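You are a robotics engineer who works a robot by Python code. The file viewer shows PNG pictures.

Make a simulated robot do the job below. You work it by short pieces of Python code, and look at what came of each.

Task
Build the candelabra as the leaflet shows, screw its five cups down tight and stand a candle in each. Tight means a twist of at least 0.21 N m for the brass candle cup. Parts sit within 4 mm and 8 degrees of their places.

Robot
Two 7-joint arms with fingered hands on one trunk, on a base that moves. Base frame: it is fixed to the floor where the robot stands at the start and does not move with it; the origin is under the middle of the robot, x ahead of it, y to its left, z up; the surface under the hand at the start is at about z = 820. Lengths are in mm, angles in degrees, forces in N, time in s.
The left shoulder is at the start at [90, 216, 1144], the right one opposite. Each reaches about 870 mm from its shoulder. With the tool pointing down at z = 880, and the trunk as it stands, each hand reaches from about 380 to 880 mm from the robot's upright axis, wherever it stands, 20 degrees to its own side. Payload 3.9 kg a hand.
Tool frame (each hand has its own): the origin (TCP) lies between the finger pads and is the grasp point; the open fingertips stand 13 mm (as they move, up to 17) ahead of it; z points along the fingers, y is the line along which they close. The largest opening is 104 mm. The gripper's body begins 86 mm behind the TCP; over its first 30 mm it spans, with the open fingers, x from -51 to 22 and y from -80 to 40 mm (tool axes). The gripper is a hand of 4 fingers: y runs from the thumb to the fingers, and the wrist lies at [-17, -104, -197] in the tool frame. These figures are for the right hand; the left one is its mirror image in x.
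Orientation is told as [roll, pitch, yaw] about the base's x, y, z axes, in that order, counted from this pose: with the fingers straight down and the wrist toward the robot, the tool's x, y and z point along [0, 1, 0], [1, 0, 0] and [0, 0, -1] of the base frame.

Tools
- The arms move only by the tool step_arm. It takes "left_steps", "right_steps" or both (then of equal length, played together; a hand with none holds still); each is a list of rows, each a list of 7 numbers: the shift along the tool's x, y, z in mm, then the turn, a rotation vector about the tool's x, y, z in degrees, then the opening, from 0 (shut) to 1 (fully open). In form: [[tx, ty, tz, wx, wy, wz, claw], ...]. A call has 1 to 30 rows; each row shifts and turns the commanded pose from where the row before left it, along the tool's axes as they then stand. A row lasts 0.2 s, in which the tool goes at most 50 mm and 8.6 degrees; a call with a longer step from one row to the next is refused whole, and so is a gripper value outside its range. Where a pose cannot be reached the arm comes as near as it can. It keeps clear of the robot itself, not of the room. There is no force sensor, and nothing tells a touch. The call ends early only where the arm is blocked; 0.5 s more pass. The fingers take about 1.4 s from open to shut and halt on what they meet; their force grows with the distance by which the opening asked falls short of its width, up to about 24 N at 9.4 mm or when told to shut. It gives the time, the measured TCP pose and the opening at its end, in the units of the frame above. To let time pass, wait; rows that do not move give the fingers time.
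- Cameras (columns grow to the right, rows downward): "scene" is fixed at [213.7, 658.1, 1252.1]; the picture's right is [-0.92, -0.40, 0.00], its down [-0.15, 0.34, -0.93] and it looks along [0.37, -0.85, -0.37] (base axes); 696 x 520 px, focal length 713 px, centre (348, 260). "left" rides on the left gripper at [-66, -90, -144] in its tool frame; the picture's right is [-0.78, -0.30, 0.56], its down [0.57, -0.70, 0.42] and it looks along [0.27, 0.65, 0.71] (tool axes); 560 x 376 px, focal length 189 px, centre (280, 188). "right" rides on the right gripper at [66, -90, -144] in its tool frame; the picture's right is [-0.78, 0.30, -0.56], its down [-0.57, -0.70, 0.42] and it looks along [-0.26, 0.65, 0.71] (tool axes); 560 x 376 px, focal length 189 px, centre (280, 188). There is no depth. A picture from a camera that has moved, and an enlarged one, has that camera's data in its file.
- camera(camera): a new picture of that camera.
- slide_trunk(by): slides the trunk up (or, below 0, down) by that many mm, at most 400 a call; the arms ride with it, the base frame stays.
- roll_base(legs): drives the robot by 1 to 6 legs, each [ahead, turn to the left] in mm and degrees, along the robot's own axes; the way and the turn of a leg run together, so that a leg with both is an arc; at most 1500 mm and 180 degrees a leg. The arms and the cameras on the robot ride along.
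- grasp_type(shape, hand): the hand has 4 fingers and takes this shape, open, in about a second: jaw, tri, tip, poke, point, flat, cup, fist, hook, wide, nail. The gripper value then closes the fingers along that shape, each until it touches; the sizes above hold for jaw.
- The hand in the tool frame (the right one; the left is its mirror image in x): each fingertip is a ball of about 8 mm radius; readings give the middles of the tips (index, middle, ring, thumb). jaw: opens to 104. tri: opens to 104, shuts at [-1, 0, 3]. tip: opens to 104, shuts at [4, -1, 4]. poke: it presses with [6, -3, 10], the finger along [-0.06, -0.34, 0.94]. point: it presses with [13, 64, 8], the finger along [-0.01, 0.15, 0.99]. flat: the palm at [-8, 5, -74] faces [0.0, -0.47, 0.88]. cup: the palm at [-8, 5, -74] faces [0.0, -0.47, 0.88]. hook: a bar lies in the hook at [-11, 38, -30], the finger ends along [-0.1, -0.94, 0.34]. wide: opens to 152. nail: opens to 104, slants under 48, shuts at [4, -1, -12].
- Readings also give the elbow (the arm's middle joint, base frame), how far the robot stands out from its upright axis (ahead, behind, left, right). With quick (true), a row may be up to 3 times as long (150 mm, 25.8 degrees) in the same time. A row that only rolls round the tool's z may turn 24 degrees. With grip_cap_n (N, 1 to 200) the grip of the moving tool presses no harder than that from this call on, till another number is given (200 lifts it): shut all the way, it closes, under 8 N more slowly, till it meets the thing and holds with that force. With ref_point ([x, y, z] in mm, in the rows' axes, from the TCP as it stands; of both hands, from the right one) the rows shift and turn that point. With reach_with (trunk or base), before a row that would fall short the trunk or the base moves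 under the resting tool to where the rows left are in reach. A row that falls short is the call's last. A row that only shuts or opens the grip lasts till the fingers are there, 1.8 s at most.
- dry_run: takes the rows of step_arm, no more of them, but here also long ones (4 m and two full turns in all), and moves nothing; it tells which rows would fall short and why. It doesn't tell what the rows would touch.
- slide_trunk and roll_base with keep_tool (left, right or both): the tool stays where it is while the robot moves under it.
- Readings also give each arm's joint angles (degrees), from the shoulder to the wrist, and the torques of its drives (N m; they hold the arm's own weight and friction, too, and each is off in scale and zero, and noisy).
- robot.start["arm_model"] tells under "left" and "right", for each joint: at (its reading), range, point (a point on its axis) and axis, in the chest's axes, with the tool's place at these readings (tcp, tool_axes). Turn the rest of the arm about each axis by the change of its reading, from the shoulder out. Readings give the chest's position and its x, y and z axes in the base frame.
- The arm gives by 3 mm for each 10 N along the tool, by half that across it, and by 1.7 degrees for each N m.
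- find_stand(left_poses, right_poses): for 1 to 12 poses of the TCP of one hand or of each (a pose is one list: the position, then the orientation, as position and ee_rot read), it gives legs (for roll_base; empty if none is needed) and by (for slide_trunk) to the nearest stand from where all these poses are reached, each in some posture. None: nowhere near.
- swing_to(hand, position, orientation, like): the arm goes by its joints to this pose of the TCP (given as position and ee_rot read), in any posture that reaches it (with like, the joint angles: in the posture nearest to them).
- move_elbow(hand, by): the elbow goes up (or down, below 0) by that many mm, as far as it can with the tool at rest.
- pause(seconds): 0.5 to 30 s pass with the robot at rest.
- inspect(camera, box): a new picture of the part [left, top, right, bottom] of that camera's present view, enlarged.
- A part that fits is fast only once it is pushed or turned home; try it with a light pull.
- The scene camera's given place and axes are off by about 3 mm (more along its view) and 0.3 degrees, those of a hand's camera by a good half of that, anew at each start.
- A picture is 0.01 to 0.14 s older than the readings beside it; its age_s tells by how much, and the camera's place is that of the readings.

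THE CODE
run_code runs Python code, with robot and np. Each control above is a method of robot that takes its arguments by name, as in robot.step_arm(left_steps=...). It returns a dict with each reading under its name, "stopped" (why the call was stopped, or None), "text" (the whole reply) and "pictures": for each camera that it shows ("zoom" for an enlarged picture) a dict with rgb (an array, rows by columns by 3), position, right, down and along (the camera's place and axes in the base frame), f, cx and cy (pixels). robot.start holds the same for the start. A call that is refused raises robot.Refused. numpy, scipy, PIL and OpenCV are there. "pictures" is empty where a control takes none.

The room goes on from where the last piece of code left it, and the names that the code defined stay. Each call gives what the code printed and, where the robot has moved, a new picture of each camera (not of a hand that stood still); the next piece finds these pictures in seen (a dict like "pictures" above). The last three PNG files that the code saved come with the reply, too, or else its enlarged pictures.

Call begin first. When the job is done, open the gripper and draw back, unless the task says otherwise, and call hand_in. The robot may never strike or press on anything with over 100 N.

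Request:
begin()

```text
The code runs in /workdir/runs/start0.
time: 0.0
left_position: [606.2, -28.1, 1083.9]
left_ee_rot: [0.0, 0.1, 0.0]
left_grip_width: 103.7
left_shape: jaw
left_fingertips: [[-12.2, 58.9, 3.2], [10.5, 60.2, 4.2], [35.5, 60.0, 0.1], [0.1, -60.1, 1.0]]
left_joint angles: [95.2, 41.0, -60.7, 80.4, -112.9, 87.7, -122.5]
left_joint torques: [14.93, 3.69, 11.76, -2.02, 0.11, -0.29, 0.13]
left_elbow: [361.4, 293.4, 1209.4]
right_position: [350.4, -495.4, 1054.2]
right_ee_rot: [0.0, 0.0, 0.0]
right_grip_width: 103.8
right_shape: jaw
right_fingertips: [[11.8, 59.4, 3.6], [-11.2, 59.8, 4.7], [-35.1, 59.1, -0.2], [0.3, -59.8, 1.1]]
right_joint angles: [-29.6, 60.7, 64.3, 132.3, 85.3, -93.6, 10.2]
right_joint torques: [1.37, 10.68, 9.05, 0.61, -0.53, 0.65, 0.1]
right_elbow: [-24.4, -481.7, 1023.6]
trunk travel left (down, up): [-575.0, 365.0]
robot x, y, heading: [-0.4, 1.9, -0.0]
stands out: [683.0, 235.0, 366.0, 551.0]
chest position: [-0.1, -0.6, 1121.2]
chest axes: [[1.0, 0.0, -0.0001], [0.0, 1.0, 0.0001], [0.0001, -0.0001, 1.0]]
at 0 s; pictures: scene, right, left
```

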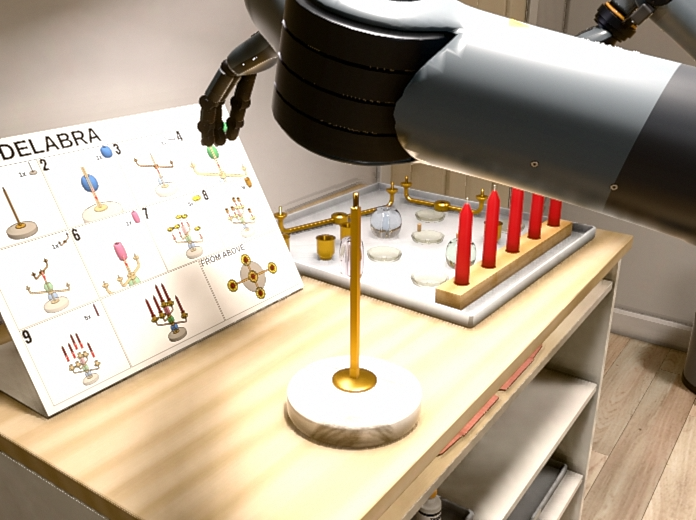

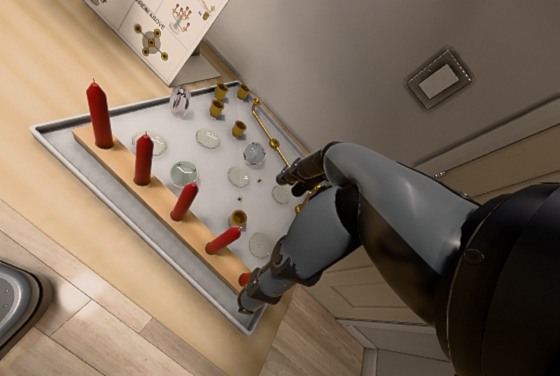

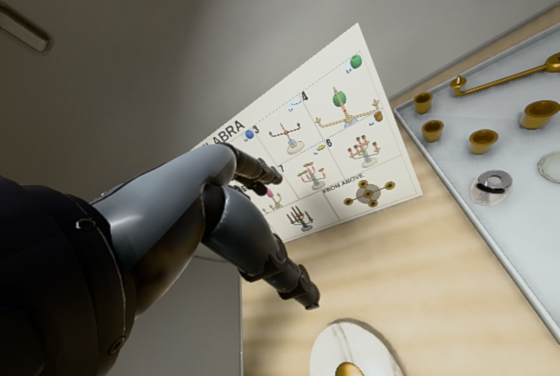

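```python
print(robot.start.keys())
print(robot.start["arm_model"])
from PIL import Image
def save(p, name):
    Image.fromarray(p['rgb']).save(name)
for k,v in robot.start['pictures'].items():
    print(k, {a:b for a,b in v.items() if a!='rgb'})
r=robot.inspect(camera='scene', box=[0,100,160,260]); save(r['pictures']['zoom'],'a.png')
r=robot.inspect(camera='scene', box=[120,100,280,260]); save(r['pictures']['zoom'],'b.png')
r=robot.inspect(camera='scene', box=[0,230,200,420]); save(r['pictures']['zoom'],'c.png')
print(r['text'], r['pictures']['zoom']['rgb'].shape)
```

```text
dict_keys(['stopped', 'text', 'time', 'left_position', 'left_ee_rot', 'left_grip_width', 'left_shape', 'left_fingertips', 'left_joint angles', 'left_joint torques', 'left_elbow', 'right_position', 'right_ee_rot', 'right_grip_width', 'right_shape', 'right_fingertips', 'right_joint angles', 'right_joint torques', 'right_elbow', 'trunk travel left (down, up)', 'robot x, y, heading', 'stands out', 'chest position', 'chest axes', 'pictures', 'arm_model'])
{'left': {'at': [95.23, 40.99, -60.69, 80.43, -112.89, 87.65, -122.48], 'range': [[-66.0, 170.0], [-23.0, 147.0], [-147.0, 147.0], [2.0, 144.0], [-164.0, 164.0], [-115.0, 115.0], [-172.0, 172.0]], 'point': [[69.8, 153.7, 0.1], [90.3, 216.6, 21.5], [169.3, 247.9, 38.7], [362.9, 293.7, 86.8], [437.5, 216.9, 123.0], [501.0, -11.5, 159.0], [534.2, -11.5, 115.1]], 'axis': [[0.0, -0.9554, -0.2954], [-0.0914, -0.2941, 0.9514], [-0.9111, -0.3609, -0.1991], [0.2764, -0.1768, -0.9446], [-0.4529, 0.8429, -0.2903], [0.6734, 0.5369, 0.5083], [-0.6024, -0.0001, 0.7982]], 'slides': [False, False, False, False, False, False, False], 'tcp': [605.6, -28.3, -37.4], 'tool_axes': [[0.0, 1.0, 0.0002], [1.0, 0.0, 0.0007], [0.0007, 0.0002, -1.0]]}, 'right': {'at': [-29.64, 60.69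, 64.3, 132.25, 85.27, -93.55, 10.17], 'range': [[-66.0, 170.0], [-23.0, 147.0], [-147.0, 147.0], [2.0, 144.0], [-164.0, 164.0], [-115.0, 115.0], [-172.0, 172.0]], 'point': [[69.8, -153.4, 0.1], [59.7, -222.1, 2.7], [28.6, -295.3, -31.9], [-23.7, -481.9, -97.6], [63.6, -491.8, -26.5], [245.5, -511.5, 128.6], [278.6, -511.6, 84.7]], 'axis': [[0.0, -0.9553, 0.2957], [-0.8692, 0.1462, 0.4724], [-0.3587, -0.844, -0.3988], [-0.6356, -0.092, 0.7665], [0.7472, 0.1764, 0.6407], [0.1411, -0.9843, 0.1065], [0.6019, -0.0001, -0.7986]], 'slides': [False, False, False, False, False, False, False], 'tcp': [349.9, -494.8, -68.0], 'tool_axes': [[-0.0001, 1.0, -0.0002], [1.0, 0.0001, 0.0001], [0.0001, -0.0002, -1.0]]}}
scene {'position': array([ 213.7,  658.1, 1252.1]), 'right': array([-0.9185, -0.3953,  0.    ]), 'down': array([-0.1451,  0.3371, -0.9302]), 'along': array([ 0.3677, -0.8544, -0.367 ]), 'f': 713.2, 'cx': 348.0, 'cy': 260.0, 'age_s': 0.096}
right {'position': array([ 260.2, -428.5, 1197.3]), 'right': array([ 0.2962, -0.7757,  0.5572]), 'down': array([-0.7017, -0.5725, -0.4241]), 'along': array([ 0.648 , -0.2654, -0.7139]), 'f': 189.0, 'cx': 280.0, 'cy': 188.0, 'age_s': 0.025}
left {'position': array([ 514.9,  -95.3, 1229.8]), 'right': array([-0.2953, -0.7749, -0.5589]), 'down': array([-0.7012,  0.573 , -0.4241]), 'along': array([ 0.6489,  0.2667, -0.7126]), 'f': 189.0, 'cx': 280.0, 'cy': 188.0, 'age_s': 0.03}
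2.74 times; it has an f, cx and cy of its own (520, 696, 3)
at 0 s; pictures: a.png, b.png, c.png
```

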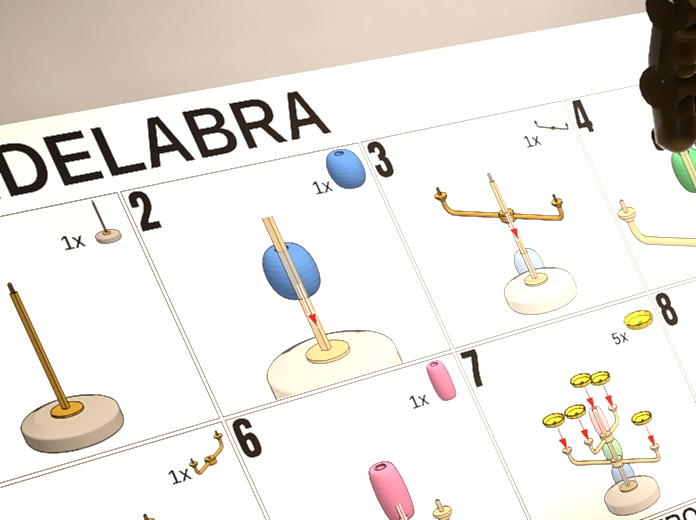

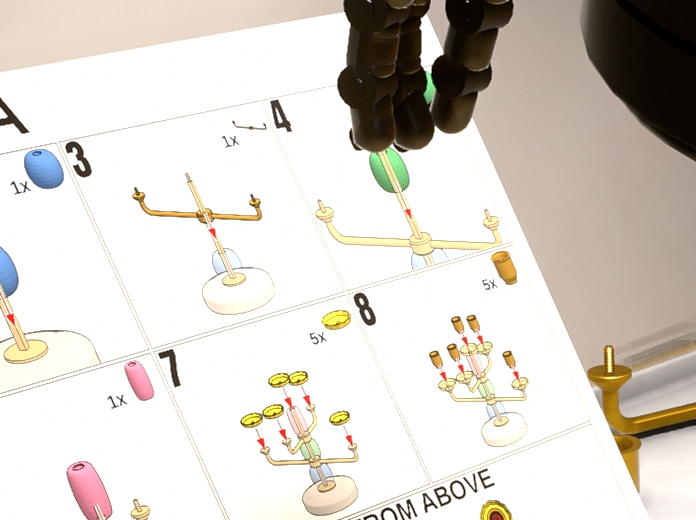

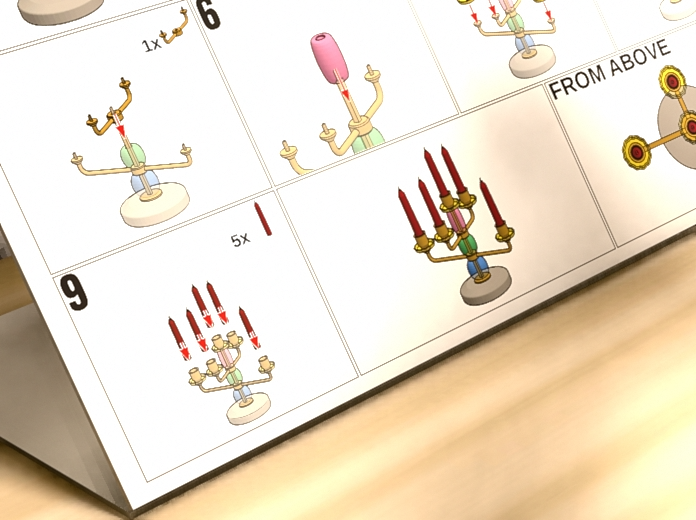

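```python
r=robot.inspect(camera='scene', box=[190,230,310,320]); save(r['pictures']['zoom'],'a.png')
r=robot.inspect(camera='scene', box=[270,170,430,290]); save(r['pictures']['zoom'],'b.png')
r=robot.inspect(camera='scene', box=[380,160,600,330]); save(r['pictures']['zoom'],'c.png')
```

```text
at 0 s; pictures: a.png, b.png, c.png
```

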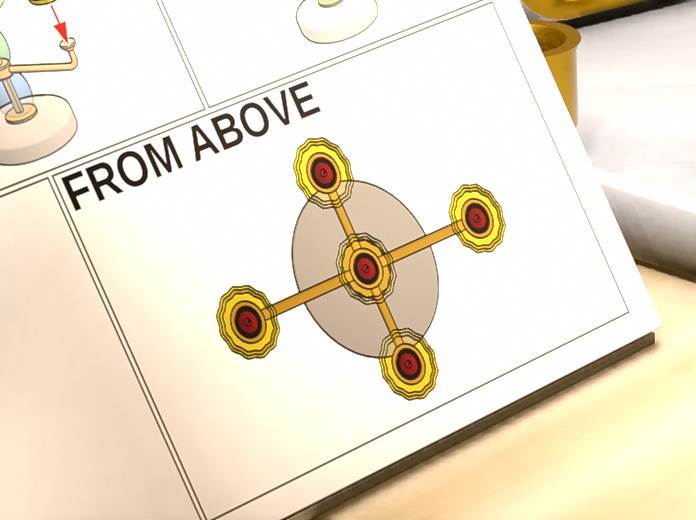

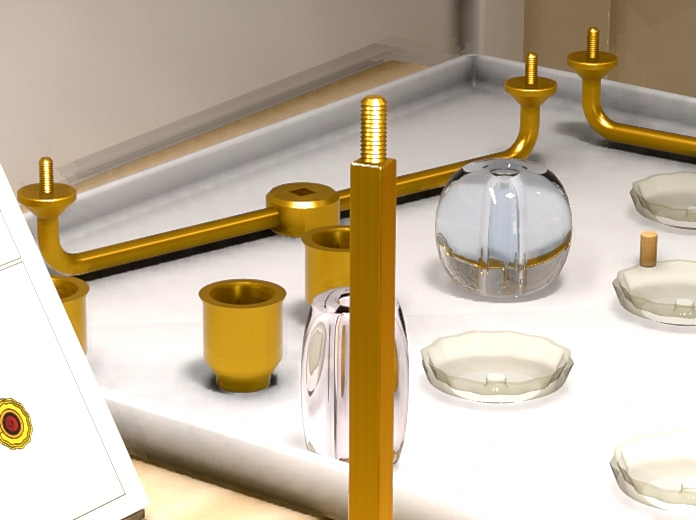

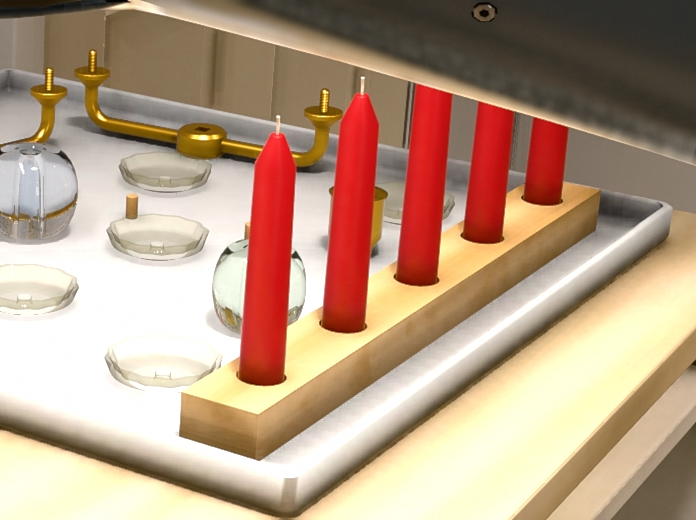

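```python
r=robot.inspect(camera='right', box=[110,70,330,270]); save(r['pictures']['zoom'],'a.png')
r=robot.inspect(camera='left', box=[390,40,560,230]); save(r['pictures']['zoom'],'b.png')
r=robot.inspect(camera='scene', box=[300,180,400,260]); save(r['pictures']['zoom'],'c.png')
```

```text
at 0 s; pictures: a.png, b.png, c.png
```

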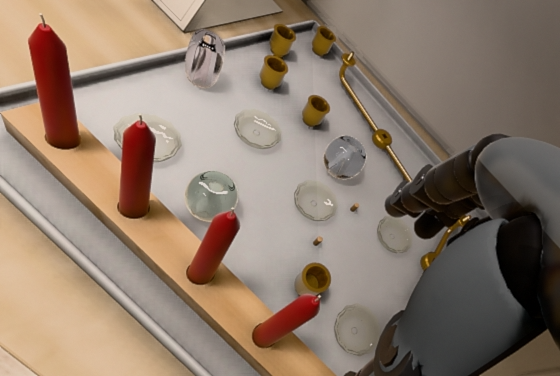

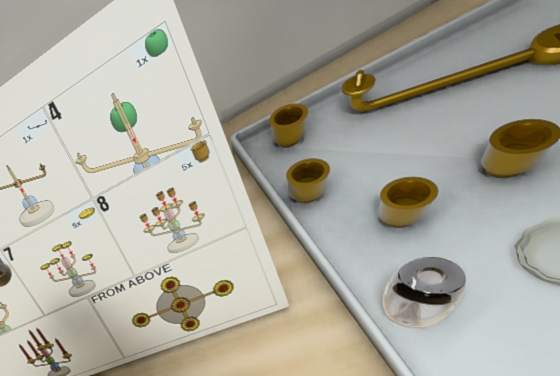

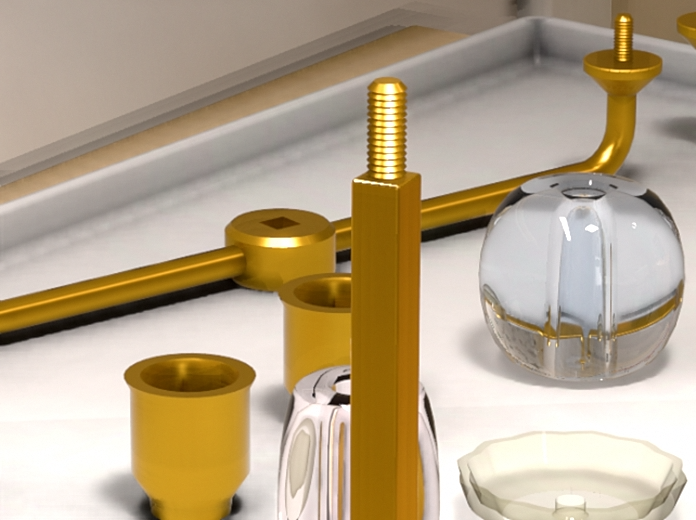

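```python
import time, os
lib = r'''
import numpy as np, cv2
from PIL import Image, ImageDraw
from scipy.spatial.transform import Rotation as Rot
from scipy.optimize import least_squares
np.set_printoptions(precision=2, suppress=True, linewidth=160)
R0=np.array([[0,1,0],[1,0,0],[0,0,-1.]]).T
def rpy2R(e): return Rot.from_euler('xyz',e,degrees=True).as_matrix()@R0
def R2rpy(R): return Rot.from_matrix(R@R0.T).as_euler('xyz',degrees=True)
def save(p,name): Image.fromarray(p['rgb']).save(name)
def ray(p,u,v):
    d=np.array(p['along'])+np.array(p['right'])*(u-p['cx'])/p['f']+np.array(p['down'])*(v-p['cy'])/p['f']
    return np.array(p['position'],float), d/np.linalg.norm(d)
def onz(p,u,v,z):
    o,d=ray(p,u,v); return o+d*(z-o[2])/d[2]
def proj(p,X):
    X=np.asarray(X,float)-p['position']
    z=X@p['along']
    return np.stack([p['cx']+p['f']*(X@p['right'])/z, p['cy']+p['f']*(X@p['down'])/z],-1)
def tri(obs):
    A=np.zeros((3,3));b=np.zeros(3);rs=[]
    for p,u,v in obs:
        o,d=ray(p,u,v);M=np.eye(3)-np.outer(d,d);A+=M;b+=M@o;rs.append((o,M))
    X=np.linalg.solve(A,b)
    return X,np.array([np.linalg.norm(M@(X-o)) for o,M in rs])
'''
open('lib.py','w').write(lib); exec(lib)
S0=robot.start['pictures']
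sc=S0['scene']
print('base bottom front',onz(sc,354,447,820), 'collar', onz(sc,354,380,845))
print('stem collar tri',tri([(sc,354,380),(S0['left'],348,376)]))
for n,(u,v),z in [('tray corner near',(470,326),820),('tray right',(593,238),830),('tray far',(379,184),835),('leaflet L',(48,416),820),('leaflet R',(302,292),820),('table',(633,237),820),('table',(366,520),820),('candle1',(462,283),845),('blue',(386,237),823),('hub',(340,216),838)]:
    print(n,onz(sc,u,v,z))
```

```text
base bottom front [441.41 113.93 820.  ] collar [474.64  35.21 845.  ]
stem collar tri (array([468.76,  58.14, 859.32]), array([3.44, 3.44]))
tray corner near [ 401.72 -191.47  820.  ]
tray right [ 284.38 -590.33  830.  ]
tray far [ 748.14 -754.94  835.  ]
leaflet L [760.82 192.73 820.  ]
leaflet R [ 658.16 -202.19  820.  ]
table [ 220.55 -653.88  820.  ]
table [392.16 204.35 820.  ]
candle1 [ 435.41 -271.69  845.  ]
blue [ 625.53 -470.46  823.  ]
hub [ 731.24 -506.53  838.  ]
at 0 s; pictures: none, as the robot has not moved
```

```python
lib2 = r'''
ST=dict(robot.start)
GR={'left':1.0,'right':1.0}
def upd(r):
    for k,v in r.items():
        if k not in('pictures',): ST[k]=v
    if r.get('stopped'): print('STOPPED:',r['stopped'])
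    return r
def pose(h): return np.array(ST[h+'_position'],float), rpy2R(ST[h+'_ee_rot'])
def rows_between(p0,Ra,p1,Rb,g,step=40,ang=7.5,n=None,g0=None):
    rv=Rot.from_matrix(Ra.T@Rb).as_rotvec()
    if n is None: n=max(1,int(np.ceil(max(np.linalg.norm(p1-p0)/step,np.degrees(np.linalg.norm(rv))/ang)-1e-9)))
    rows=[];R=Ra
    for i in range(n):
        gi=g if g0 is None else g0+(g-g0)*(i+1)/n
        rows.append([float(x) for x in list(R.T@(p1-p0)/n)+list(np.degrees(rv)/n)+[gi]])
        R=R@Rot.from_rotvec(rv/n).as_matrix()
    return rows
def asR(e): 
    e=np.asarray(e,float); return e if e.shape==(3,3) else rpy2R(e)
def show(h):
    print(h,np.array(ST[h+'_position']),np.array(ST[h+'_ee_rot']),'w',ST[h+'_grip_width'],'q',np.array(ST[h+'_joint angles']),'elb',np.array(ST[h+'_elbow']),'t',ST['time'])
def run_rows(h,rows,**kw):
    r=None
    for i in range(0,len(rows),30):
        r=upd(robot.step_arm(**{h+'_steps':rows[i:i+30]},**kw))
        if r['stopped']: break
    return r
def move(h,p=None,e=None,g=None,step=40,ang=7.5,v=True,**kw):
    p0,Ra=pose(h)
    p1=p0 if p is None else np.array(p,float); Rb=Ra if e is None else asR(e)
    if g is not None: GR[h]=g
    r=run_rows(h,rows_between(p0,Ra,p1,Rb,GR[h],step,ang),**kw)
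    if v: show(h)
    return r
def dry(h,p,e,step=40,ang=7.5):
    p0,Ra=pose(h)
    rows=rows_between(p0,Ra,np.array(p,float),asR(e),GR[h],step,ang)
    if len(rows)>30: rows=rows_between(p0,Ra,np.array(p,float),asR(e),GR[h],n=30)
    r=robot.dry_run(**{h+'_steps':rows}); return r['text']
def cam(c): return robot.camera(camera=c)['pictures'][c]
def zoom(c,box): return robot.inspect(camera=c,box=[float(b) for b in box])['pictures']['zoom']
'''
open('lib2.py','w').write(lib2); exec(lib2)
o,d=ray(sc,356,193); t=((np.array([470,50])-o[:2])@d[:2])/(d[:2]@d[:2]); print('top',o+t*d)
print(dry('left',[600,100,1250],[0,0,0]))
r=move('left',[606,-28,1200]); print(r['text'])
```

```text
top [ 467.5    48.96 1060.83]
every row is in reach
left fingertips at the last pose, as now bent (base frame): [[658.0, 87.0, 1248.0], [659.0, 110.0, 1247.0], [659.0, 134.0, 1251.0], [539.0, 99.0, 1250.0]]
left [ 604.9  -29.3 1200.7] [0.1 0.1 0. ] w 103.7 q [ 106.7   38.4  -57.1   66.6 -107.8   94.7 -131.6] elb [ 351.2  265.8 1265.4] t 1.2
time: 1.2
left_position: [604.9, -29.3, 1200.7]
left_ee_rot: [0.1, 0.1, 0.0]
left_grip_width: 103.7
left_shape: jaw
left_fingertips: [[-12.2, 58.9, 3.2], [10.5, 60.2, 4.2], [35.5, 60.0, 0.1], [0.1, -60.1, 1.0]]
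left_joint angles: [106.7, 38.4, -57.1, 66.6, -107.8, 94.7, -131.6]
left_joint torques: [14.62, 4.26, 9.58, -2.3, 0.12, -0.5, 0.18]
left_elbow: [351.2, 265.8, 1265.4]
right_position: [350.7, -495.5, 1054.0]
right_ee_rot: [0.0, 0.0, 0.0]
right_grip_width: 103.8
right_shape: jaw
right_fingertips: [[11.8, 59.4, 3.6], [-11.2, 59.8, 4.7], [-35.1, 59.1, -0.2], [0.3, -59.8, 1.1]]
right_joint angles: [-29.6, 60.7, 64.3, 132.2, 85.2, -93.5, 10.1]
right_joint torques: [1.59, 10.86, 8.98, 0.51, -0.51, 0.63, 0.08]
right_elbow: [-24.4, -481.7, 1023.6]
left joints allow a turn about the tool's z of: [30.0, -60.0]
trunk travel left (down, up): [-575.0, 365.0]
robot x, y, heading: [-0.4, 1.9, -0.0]
stands out: [683.0, 235.0, 341.0, 551.0]
chest position: [0.1, -0.6, 1121.2]
chest axes: [[1.0, 0.0, -0.0004], [0.0, 1.0, 0.0001], [0.0004, -0.0001, 1.0]]
at 1 s; pictures: scene, left
```

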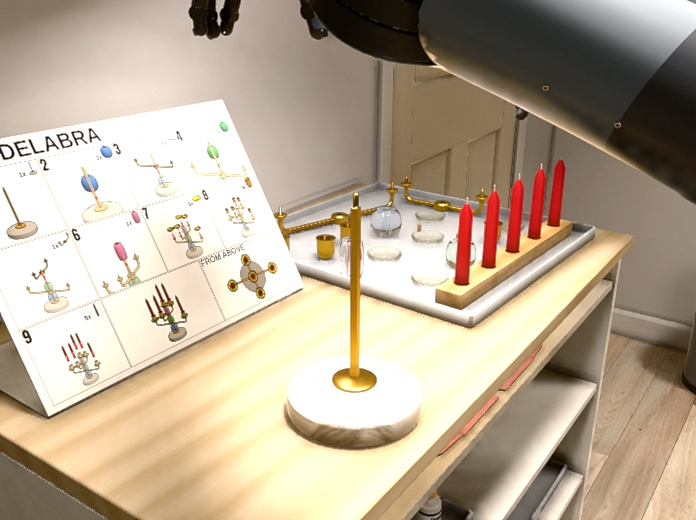

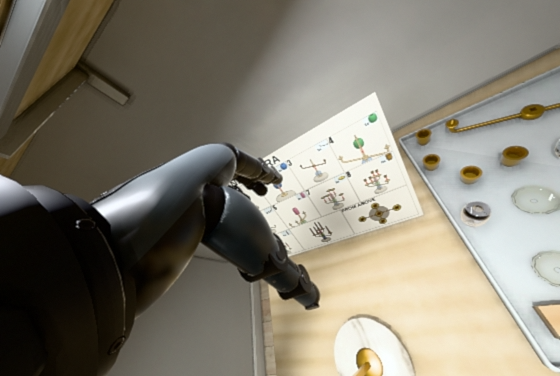

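```python
L0=S0['left'];L1=seen['left']
print('bracket',tri([(L0,47,46),(L1,126,99)]))
print('leaflet top R',tri([(L0,358,23),(L1,375,93),(sc,224,100)]))
print('leaflet bot R',tri([(L0,422,196),(L1,424,214),(sc,302,290)]))
print('tray corner',tri([(L0,393,107),(L1,400,139)]))
for uv in [(85,62),(30,118),(112,10),(0,60)]:
    print(uv,ray(L1,*uv))
save(zoom('scene',[0,110,130,260]),'a.png')
save(zoom('scene',[130,270,210,350]),'b.png')
save(zoom('scene',[150,105,260,200]),'c.png')
```

```text
bracket (array([1003.24,  155.69, 1323.37]), array([0.03, 0.03]))
leaflet top R (array([ 793.56, -230.23, 1089.99]), array([0.46, 2.82, 2.38]))
leaflet bot R (array([ 657.35, -200.05,  824.01]), array([2.82, 2.8 , 0.4 ]))
tray corner (array([ 840.84, -282.57,  864.66]), array([0.69, 0.69]))
(85, 62) (array([ 516.9,  -94.3, 1346.5]), array([0.9 , 0.43, 0.09]))
(30, 118) (array([ 516.9,  -94.3, 1346.5]), array([0.77, 0.63, 0.11]))
(112, 10) (array([ 516.9,  -94.3, 1346.5]), array([0.96, 0.25, 0.11]))
(0, 60) (array([ 516.9,  -94.3, 1346.5]), array([0.82, 0.54, 0.21]))
at 1 s; pictures: a.png, b.png, c.png
```

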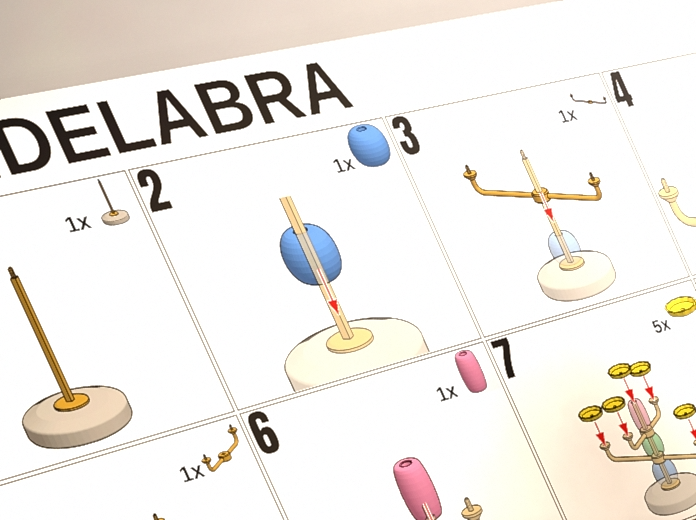

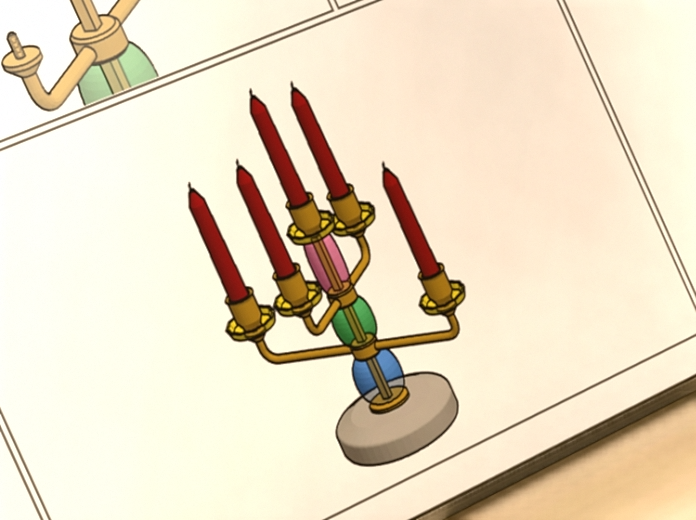

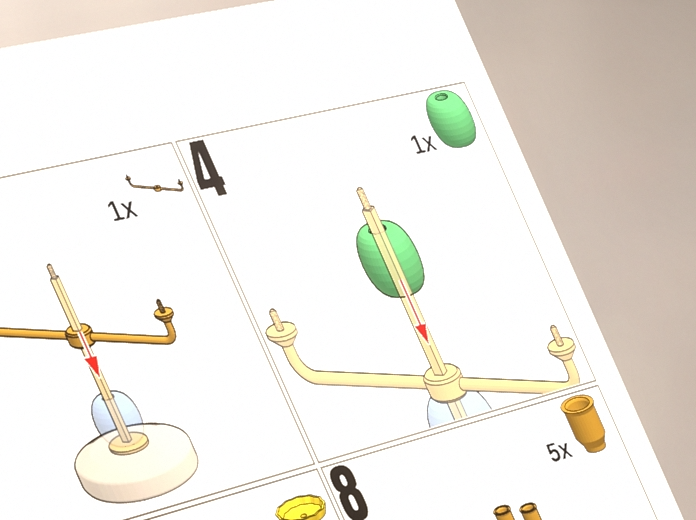

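```python
print(dry('right',[560,-520,1080],[0,0,0]))
r=move('right',[560,-520,1080],[0,0,0])
V1=cam('right')
```

```text
every row is in reach
right fingertips at the last pose, as now bent (base frame): [[618.0, -507.0, 1077.0], [619.0, -530.0, 1076.0], [618.0, -554.0, 1080.0], [499.0, -520.0, 1079.0]]
right [ 561.4 -519.8 1079.7] [0.  0.4 0.1] w 103.6 q [-14.4 121.1  14.1  90.3 118.3 -51.6   3.9] elb [ 111.2 -469.7 1270.9] t 3.0
at 3 s; pictures: scene, right
```

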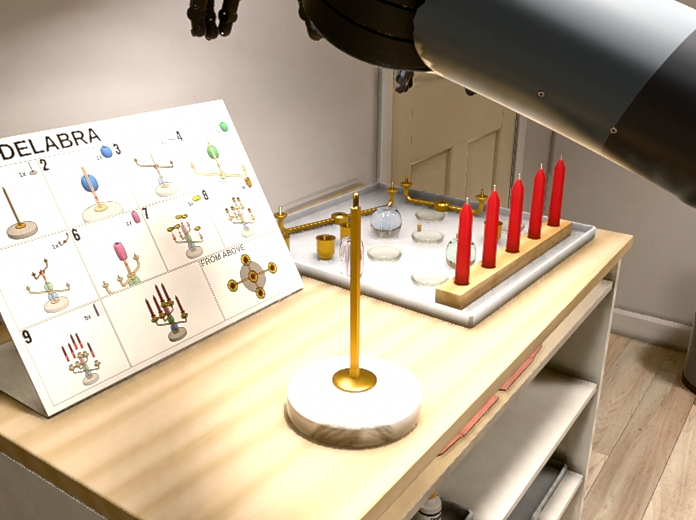

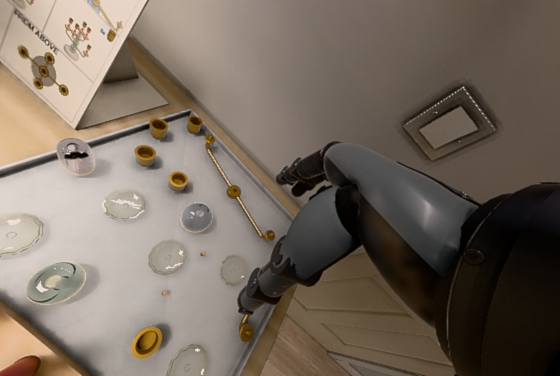

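```python
lib3=r'''
SZ={'scene':(696,520),'left':(560,376),'right':(560,376)}
def hires(c,box=None,s=4):
    W,H=SZ[c]; base=cam(c)
    if box is None: box=[0,0,W,H]
    x0,y0,x1,y1=[int(round(b)) for b in box]
    x0=max(x0,0);y0=max(y0,0);x1=min(x1,W);y1=min(y1,H)
    tw,th=W/s,H/s
    out=np.zeros(((y1-y0)*s,(x1-x0)*s,3),np.uint8)
    P=dict(base); P['f']=base['f']*s; P['cx']=(base['cx']-x0)*s; P['cy']=(base['cy']-y0)*s
    nx=int(np.ceil((x1-x0)/(tw-1)));ny=int(np.ceil((y1-y0)/(th-1)))
    for j in range(ny):
        for i in range(nx):
            a=min(x0+i*(tw-1),W-tw);b=min(y0+j*(th-1),H-th)
            z=zoom(c,[a,b,a+tw,b+th])
            k=P['f']/z['f']
            M=np.array([[k,0,P['cx']-k*z['cx']+0.5*k-0.5],[0,k,P['cy']-k*z['cy']+0.5*k-0.5]])
            im=cv2.warpAffine(z['rgb'],M,(out.shape[1],out.shape[0]),flags=cv2.INTER_LINEAR,borderMode=cv2.BORDER_REPLICATE)
            m=cv2.warpAffine(np.ones(z['rgb'].shape[:2],np.uint8),M,(out.shape[1],out.shape[0]),flags=cv2.INTER_NEAREST)
            out[m>0]=im[m>0]
    P['rgb']=out
    return P
def ortho(p,xr,yr,z,res=0.5,grid=50):
    # picture: up = +x, left = +y
    xs=np.arange(xr[1],xr[0],-res);ys=np.arange(yr[1],yr[0],-res)
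    Y,X=np.meshgrid(ys,xs)
    uv=proj(p,np.stack([X,Y,np.full_like(X,z)],-1)).astype(np.float32)-0.5
    im=cv2.remap(p['rgb'],uv[...,0],uv[...,1],cv2.INTER_CUBIC)
    im=Image.fromarray(im);d=ImageDraw.Draw(im)
    if grid:
        for x in np.arange(np.ceil(xr[0]/grid)*grid,xr[1],grid):
            v=(xr[1]-x)/res; d.line([(0,v),(8,v)],fill=(0,0,255)); d.text((10,v-5),'%d'%x,fill=(0,0,255))
            for y in np.arange(np.ceil(yr[0]/grid)*grid,yr[1],grid):
                u=(yr[1]-y)/res; d.line([(u-3,v),(u+3,v)],fill=(0,0,255)); d.line([(u,v-3),(u,v+3)],fill=(0,0,255))
        for y in np.arange(np.ceil(yr[0]/grid)*grid,yr[1],grid):
            u=(yr[1]-y)/res; d.text((u-10,2),'%d'%y,fill=(0,0,255))
    return im
'''
open('lib3.py','w').write(lib3); exec(lib3)
t=time.time()
z=zoom('right',[0,0,140,94]); print({k:v for k,v in z.items() if k!='rgb'})
H1=hires('right',[0,80,300,376],4); print(time.time()-t)
save(H1,'a.png')
ortho(H1,(380,880),(-760,-200),823,0.5).save('b.png')
```

```text
{'position': array([ 473.4, -451.8, 1225.6]), 'right': array([ 0.3 , -0.78,  0.55]), 'down': array([-0.7 , -0.57, -0.42]), 'along': array([ 0.64, -0.26, -0.72]), 'f': 756.0, 'cx': 1120.0, 'cy': 752.0, 'age_s': 0.039}
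8.830313444137573
at 3 s; pictures: a.png, b.png
```

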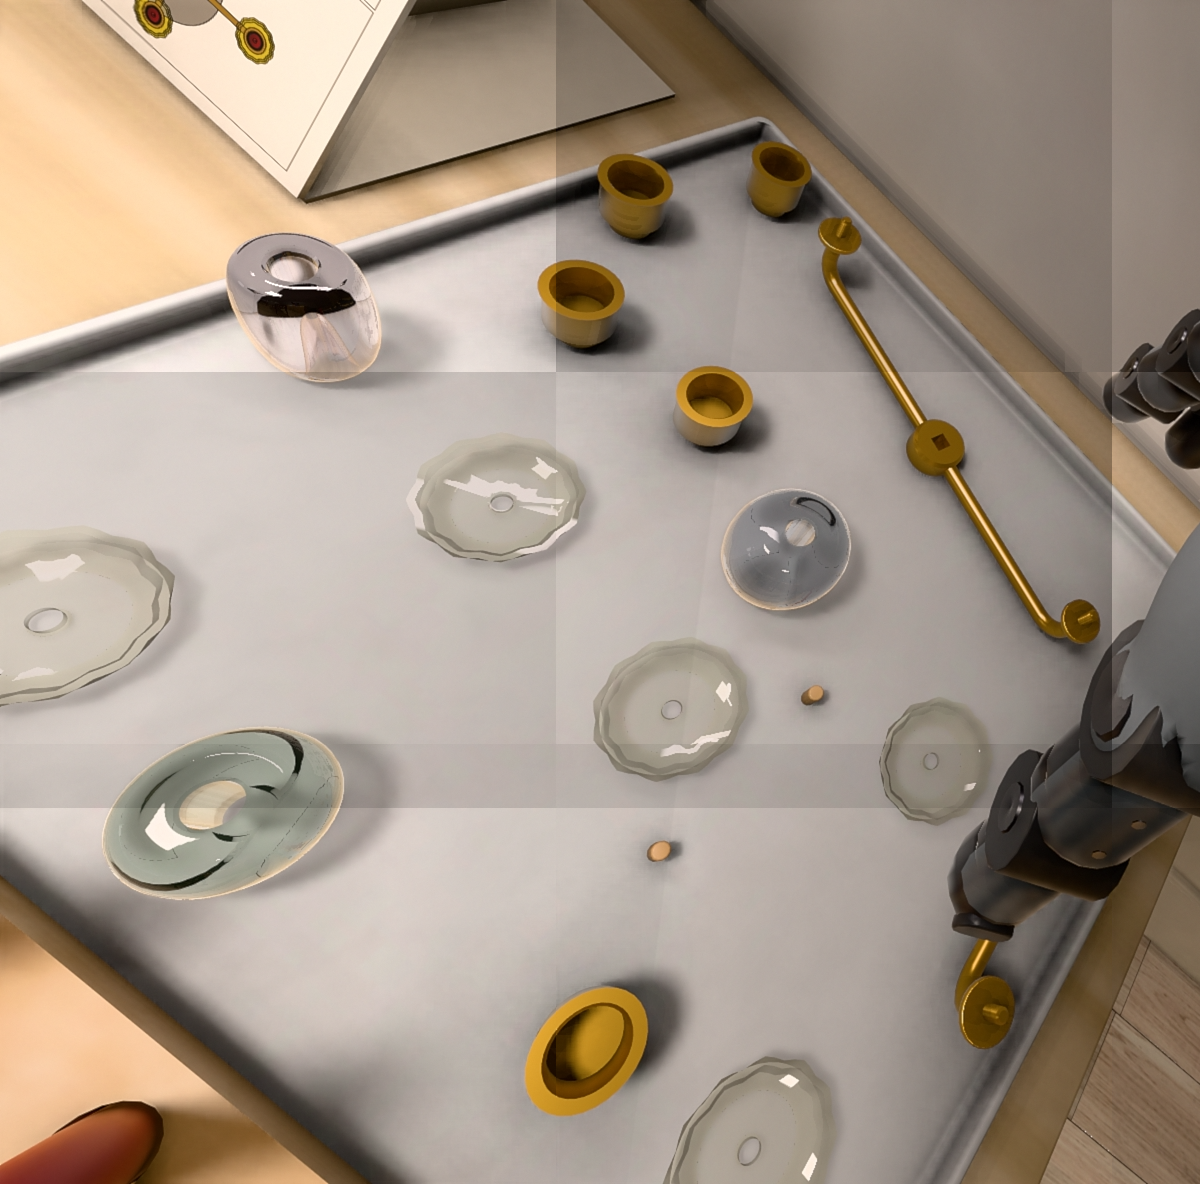

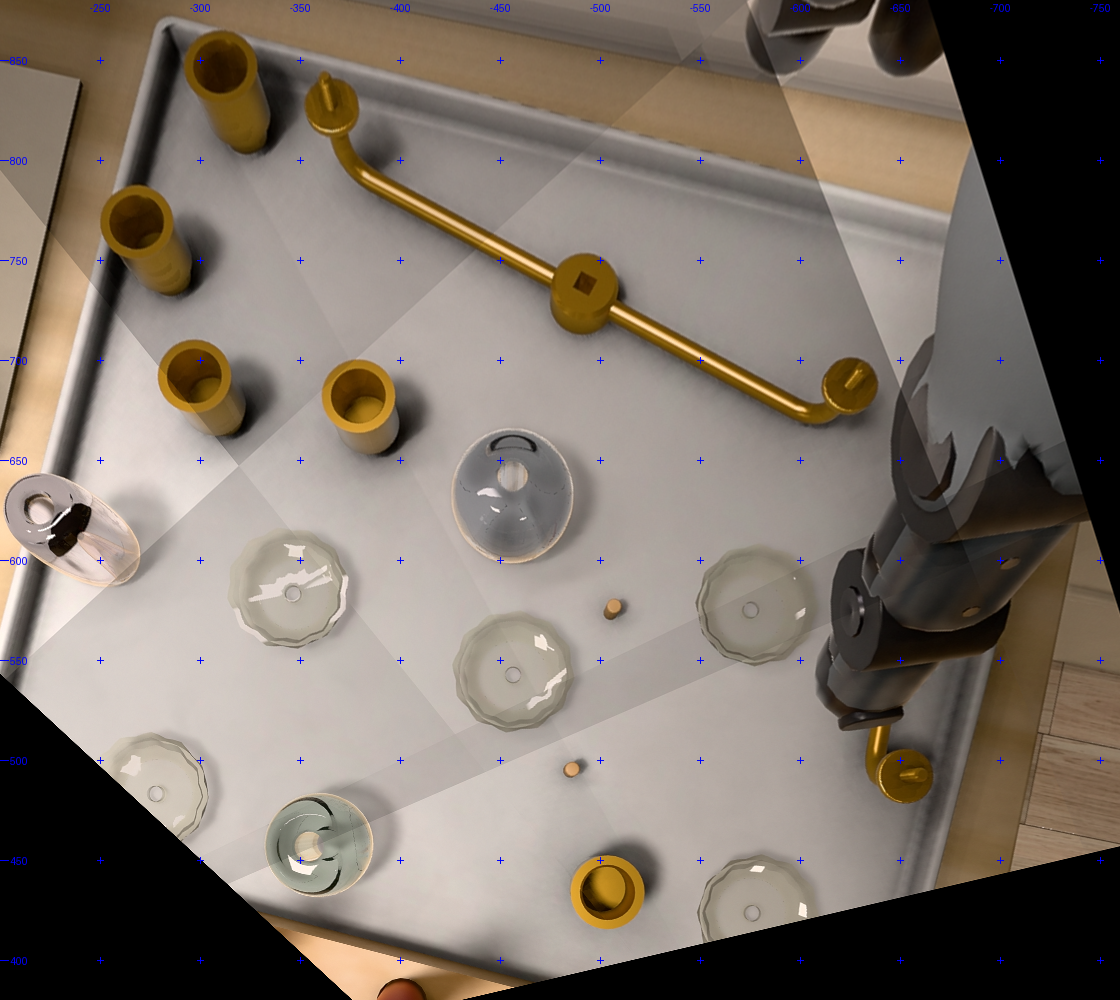

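```python
FT={}
for sh in ['tri','tip','jaw']:
    upd(robot.grasp_type(shape=sh,hand='right'))
    FT[sh]=[]
    for g in [1,0.8,0.65,0.55,0.45,0.35,0.25,0.1,0]:
        upd(robot.step_arm(right_steps=[[0,0,0,0,0,0,g]]))
        FT[sh].append((g,ST['right_grip_width'],np.array(ST['right_fingertips'])))
        print(sh,g,ST['right_grip_width'],ST['right_fingertips'])
upd(robot.grasp_type(shape='tri',hand='right'))
show('right')
```

```text
tri 1 103.9 [[11.8, 59.4, 3.6], [-11.2, 59.8, 4.7], [-30.0, -6.9, -54.1], [0.3, -59.8, 1.1]]
tri 0.8 83.1 [[11.0, 48.6, 4.9], [-11.3, 48.0, 4.2], [-30.3, -7.4, -55.2], [0.3, -46.4, 3.7]]
tri 0.65 65.5 [[11.5, 41.1, 4.1], [-11.0, 40.7, 3.8], [-30.1, -8.2, -54.2], [0.8, -42.0, 2.6]]
tri 0.55 54.6 [[10.3, 36.1, 4.2], [-10.8, 36.2, 4.2], [-30.1, -8.2, -54.2], [0.1, -33.9, 3.0]]
tri 0.45 46.8 [[9.9, 31.5, 3.1], [-10.8, 32.2, 3.3], [-29.9, -7.2, -53.2], [0.1, -31.4, 2.8]]
tri 0.35 36.4 [[8.8, 25.8, 3.9], [-10.9, 26.4, 4.1], [-29.2, -6.5, -54.0], [0.0, -26.8, 2.0]]
tri 0.25 24.9 [[7.4, 18.8, 3.9], [-11.4, 20.2, 3.0], [-29.5, -6.6, -54.8], [-0.1, -18.9, 1.9]]
tri 0.1 9.4 [[8.3, 13.0, 3.9], [-10.8, 12.7, 3.5], [-29.5, -8.1, -54.5], [0.1, -11.4, 3.1]]
tri 0 0.0 [[6.7, 5.4, 3.8], [-11.4, 4.2, 3.1], [-29.9, -7.0, -54.9], [0.0, -3.2, 2.5]]
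tip 1 97.3 [[12.3, 58.3, 3.1], [-11.0, -4.3, -46.6], [-29.8, -6.7, -53.9], [-0.3, -60.0, 0.7]]
tip 0.8 82.1 [[11.1, 48.0, 5.2], [-11.4, -3.4, -46.7], [-30.3, -6.7, -53.4], [0.2, -50.3, 3.4]]
tip 0.65 69.1 [[10.8, 40.5, 4.8], [-11.4, -3.4, -46.7], [-29.7, -7.2, -54.2], [-0.6, -42.2, 3.0]]
tip 0.55 57.3 [[10.4, 35.0, 4.8], [-11.0, -4.4, -45.7], [-29.7, -7.2, -54.2], [-0.2, -36.6, 3.1]]
tip 0.45 46.1 [[8.8, 29.4, 5.5], [-11.1, -3.5, -46.7], [-29.7, -7.2, -54.2], [-0.5, -33.1, 2.8]]
tip 0.35 32.3 [[8.2, 24.3, 3.4], [-11.1, -3.8, -46.3], [-29.7, -7.2, -54.2], [0.2, -26.2, 2.7]]
tip 0.25 24.4 [[9.0, 16.0, 3.1], [-10.3, -3.9, -47.6], [-30.4, -7.1, -54.7], [-0.7, -16.8, 1.6]]
tip 0.1 11.6 [[7.7, 6.2, 1.2], [-11.6, -3.2, -49.6], [-30.1, -6.8, -58.1], [-0.2, -4.5, -0.1]]
tip 0 0.2 [[6.8, 1.9, 3.4], [-10.6, -2.9, -48.0], [-30.0, -6.3, -57.1], [-2.5, -2.8, 1.6]]
jaw 1 103.3 [[12.5, 57.9, 2.7], [-11.0, 59.8, 4.0], [-35.3, 60.3, 0.2], [-0.2, -59.9, 0.8]]
jaw 0.8 83.4 [[10.5, 46.4, 5.7], [-10.5, 47.7, 4.2], [-33.8, 49.1, 0.0], [0.4, -46.5, 3.3]]
jaw 0.65 68.3 [[10.7, 41.3, 4.6], [-10.5, 40.9, 3.3], [-32.6, 41.9, -0.6], [-0.5, -42.4, 3.0]]
jaw 0.55 57.3 [[10.1, 34.9, 3.7], [-11.2, 36.7, 4.1], [-33.3, 37.2, 0.3], [0.5, -37.5, 2.6]]
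jaw 0.45 45.7 [[10.4, 30.2, 3.8], [-11.1, 31.2, 4.0], [-31.6, 32.1, 0.1], [-0.2, -32.3, 3.0]]
jaw 0.35 35.3 [[9.3, 26.4, 4.0], [-11.1, 26.5, 4.1], [-32.3, 26.8, 0.8], [-0.2, -26.8, 2.9]]
jaw 0.25 25.7 [[9.2, 20.4, 3.4], [-11.3, 20.7, 4.6], [-30.4, 21.6, -0.2], [0.4, -21.0, 3.0]]
jaw 0.1 11.6 [[8.0, 13.3, 4.3], [-10.8, 14.5, 3.7], [-30.8, 13.4, 0.6], [0.5, -11.9, 2.2]]
jaw 0 0.2 [[7.6, 3.5, 4.4], [-11.0, 5.1, 2.7], [-30.7, 4.0, 1.2], [0.3, -6.1, 3.0]]
right [ 561.6 -520.2 1079.9] [-0.1  0.   0.2] w 94.2 q [-14.2 121.   13.9  90.4 118.1 -51.3   4. ] elb [ 111.2 -469.7 1270.9] t 33.8
at 34 s; pictures: scene, right
```

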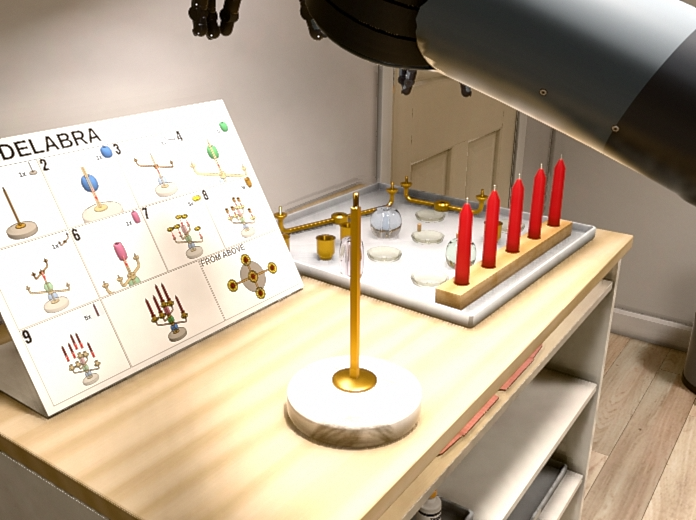

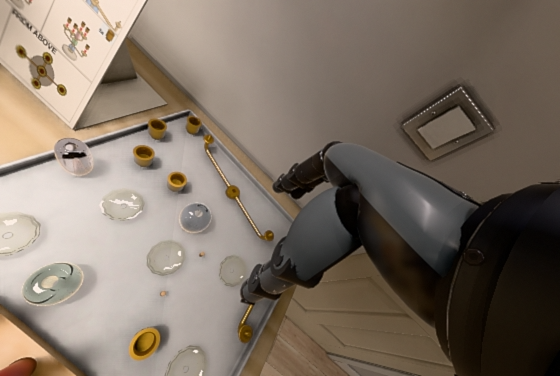

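```python
import pickle
LA=np.array([760.8,192.7,822]);LB=np.array([657.4,-200,824]);LC=np.array([793.6,-230.2,1090])
LD=LA+LC-LB
VIEWS=[]
def capture(c,pts,s=3,margin=6):
    b=cam(c); W,H=SZ[c]
    pts=np.array(pts,float); ok=((pts-b['position'])@b['along'])>20
    uv=proj(b,pts[ok]); box=[max(0,uv[:,0].min()-margin),max(0,uv[:,1].min()-margin),min(W,uv[:,0].max()+margin),min(H,uv[:,1].max()+margin)]
    if c=='left': box[0]=max(box[0],200)
    if c=='right': box[2]=min(box[2],360)
    P=hires(c,box,s); P['cam']=c
    if c!='scene': P['tool']=pose(c)
    return P
PT=[LA,LB,LC,LD,[468,50,1061],[400,50,820],[540,50,820]]
for p,e in [([605,-29,1200],[0,0,0]),([600,150,1200],[0,0,0]),([560,220,1180],[0,0,40]),([540,170,1200],[0,-25,20])]:
    print(dry('left',p,e).split('\n')[0])
    move('left',p,e); upd(robot.pause(seconds=0.5))
    VIEWS.append(capture('left',PT))
for i,P in enumerate(VIEWS[1:4]): save(P,'v%d.png'%i)
```

```text
every row is in reach
left [ 604.2  -28.6 1200.6] [0.  0.1 0. ] w 103.7 q [ 105.9   38.4  -56.2   67.5 -108.7   95.2 -131.2] elb [ 351.2  264.  1259.1] t 34.5
every row is in reach
left [ 599.8  150.3 1197.4] [ 0.  -0.2 -0.1] w 103.7 q [  93.9   65.4  -50.7   82.9 -101.5   92.5 -143.1] elb [ 300.   398.6 1233.2] t 37.1
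every row is in reach
left [ 558.4  219.7 1178.3] [ 0.1 -0.2 40.3] w 103.7 q [ 100.    73.2  -60.8   92.3 -106.5  108.7 -106.8] elb [ 267.   418.6 1260.5] t 39.3
every row is in reach
left [ 539.4  170.9 1200.1] [ -0.1 -24.6  19.9] w 103.7 q [ 100.9   79.6  -57.5  115.9 -117.4   96.  -107.8] elb [ 239.   433.8 1264.2] t 41.2
at 42 s; pictures: scene, right, left, v0.png, v1.png, v2.png
```

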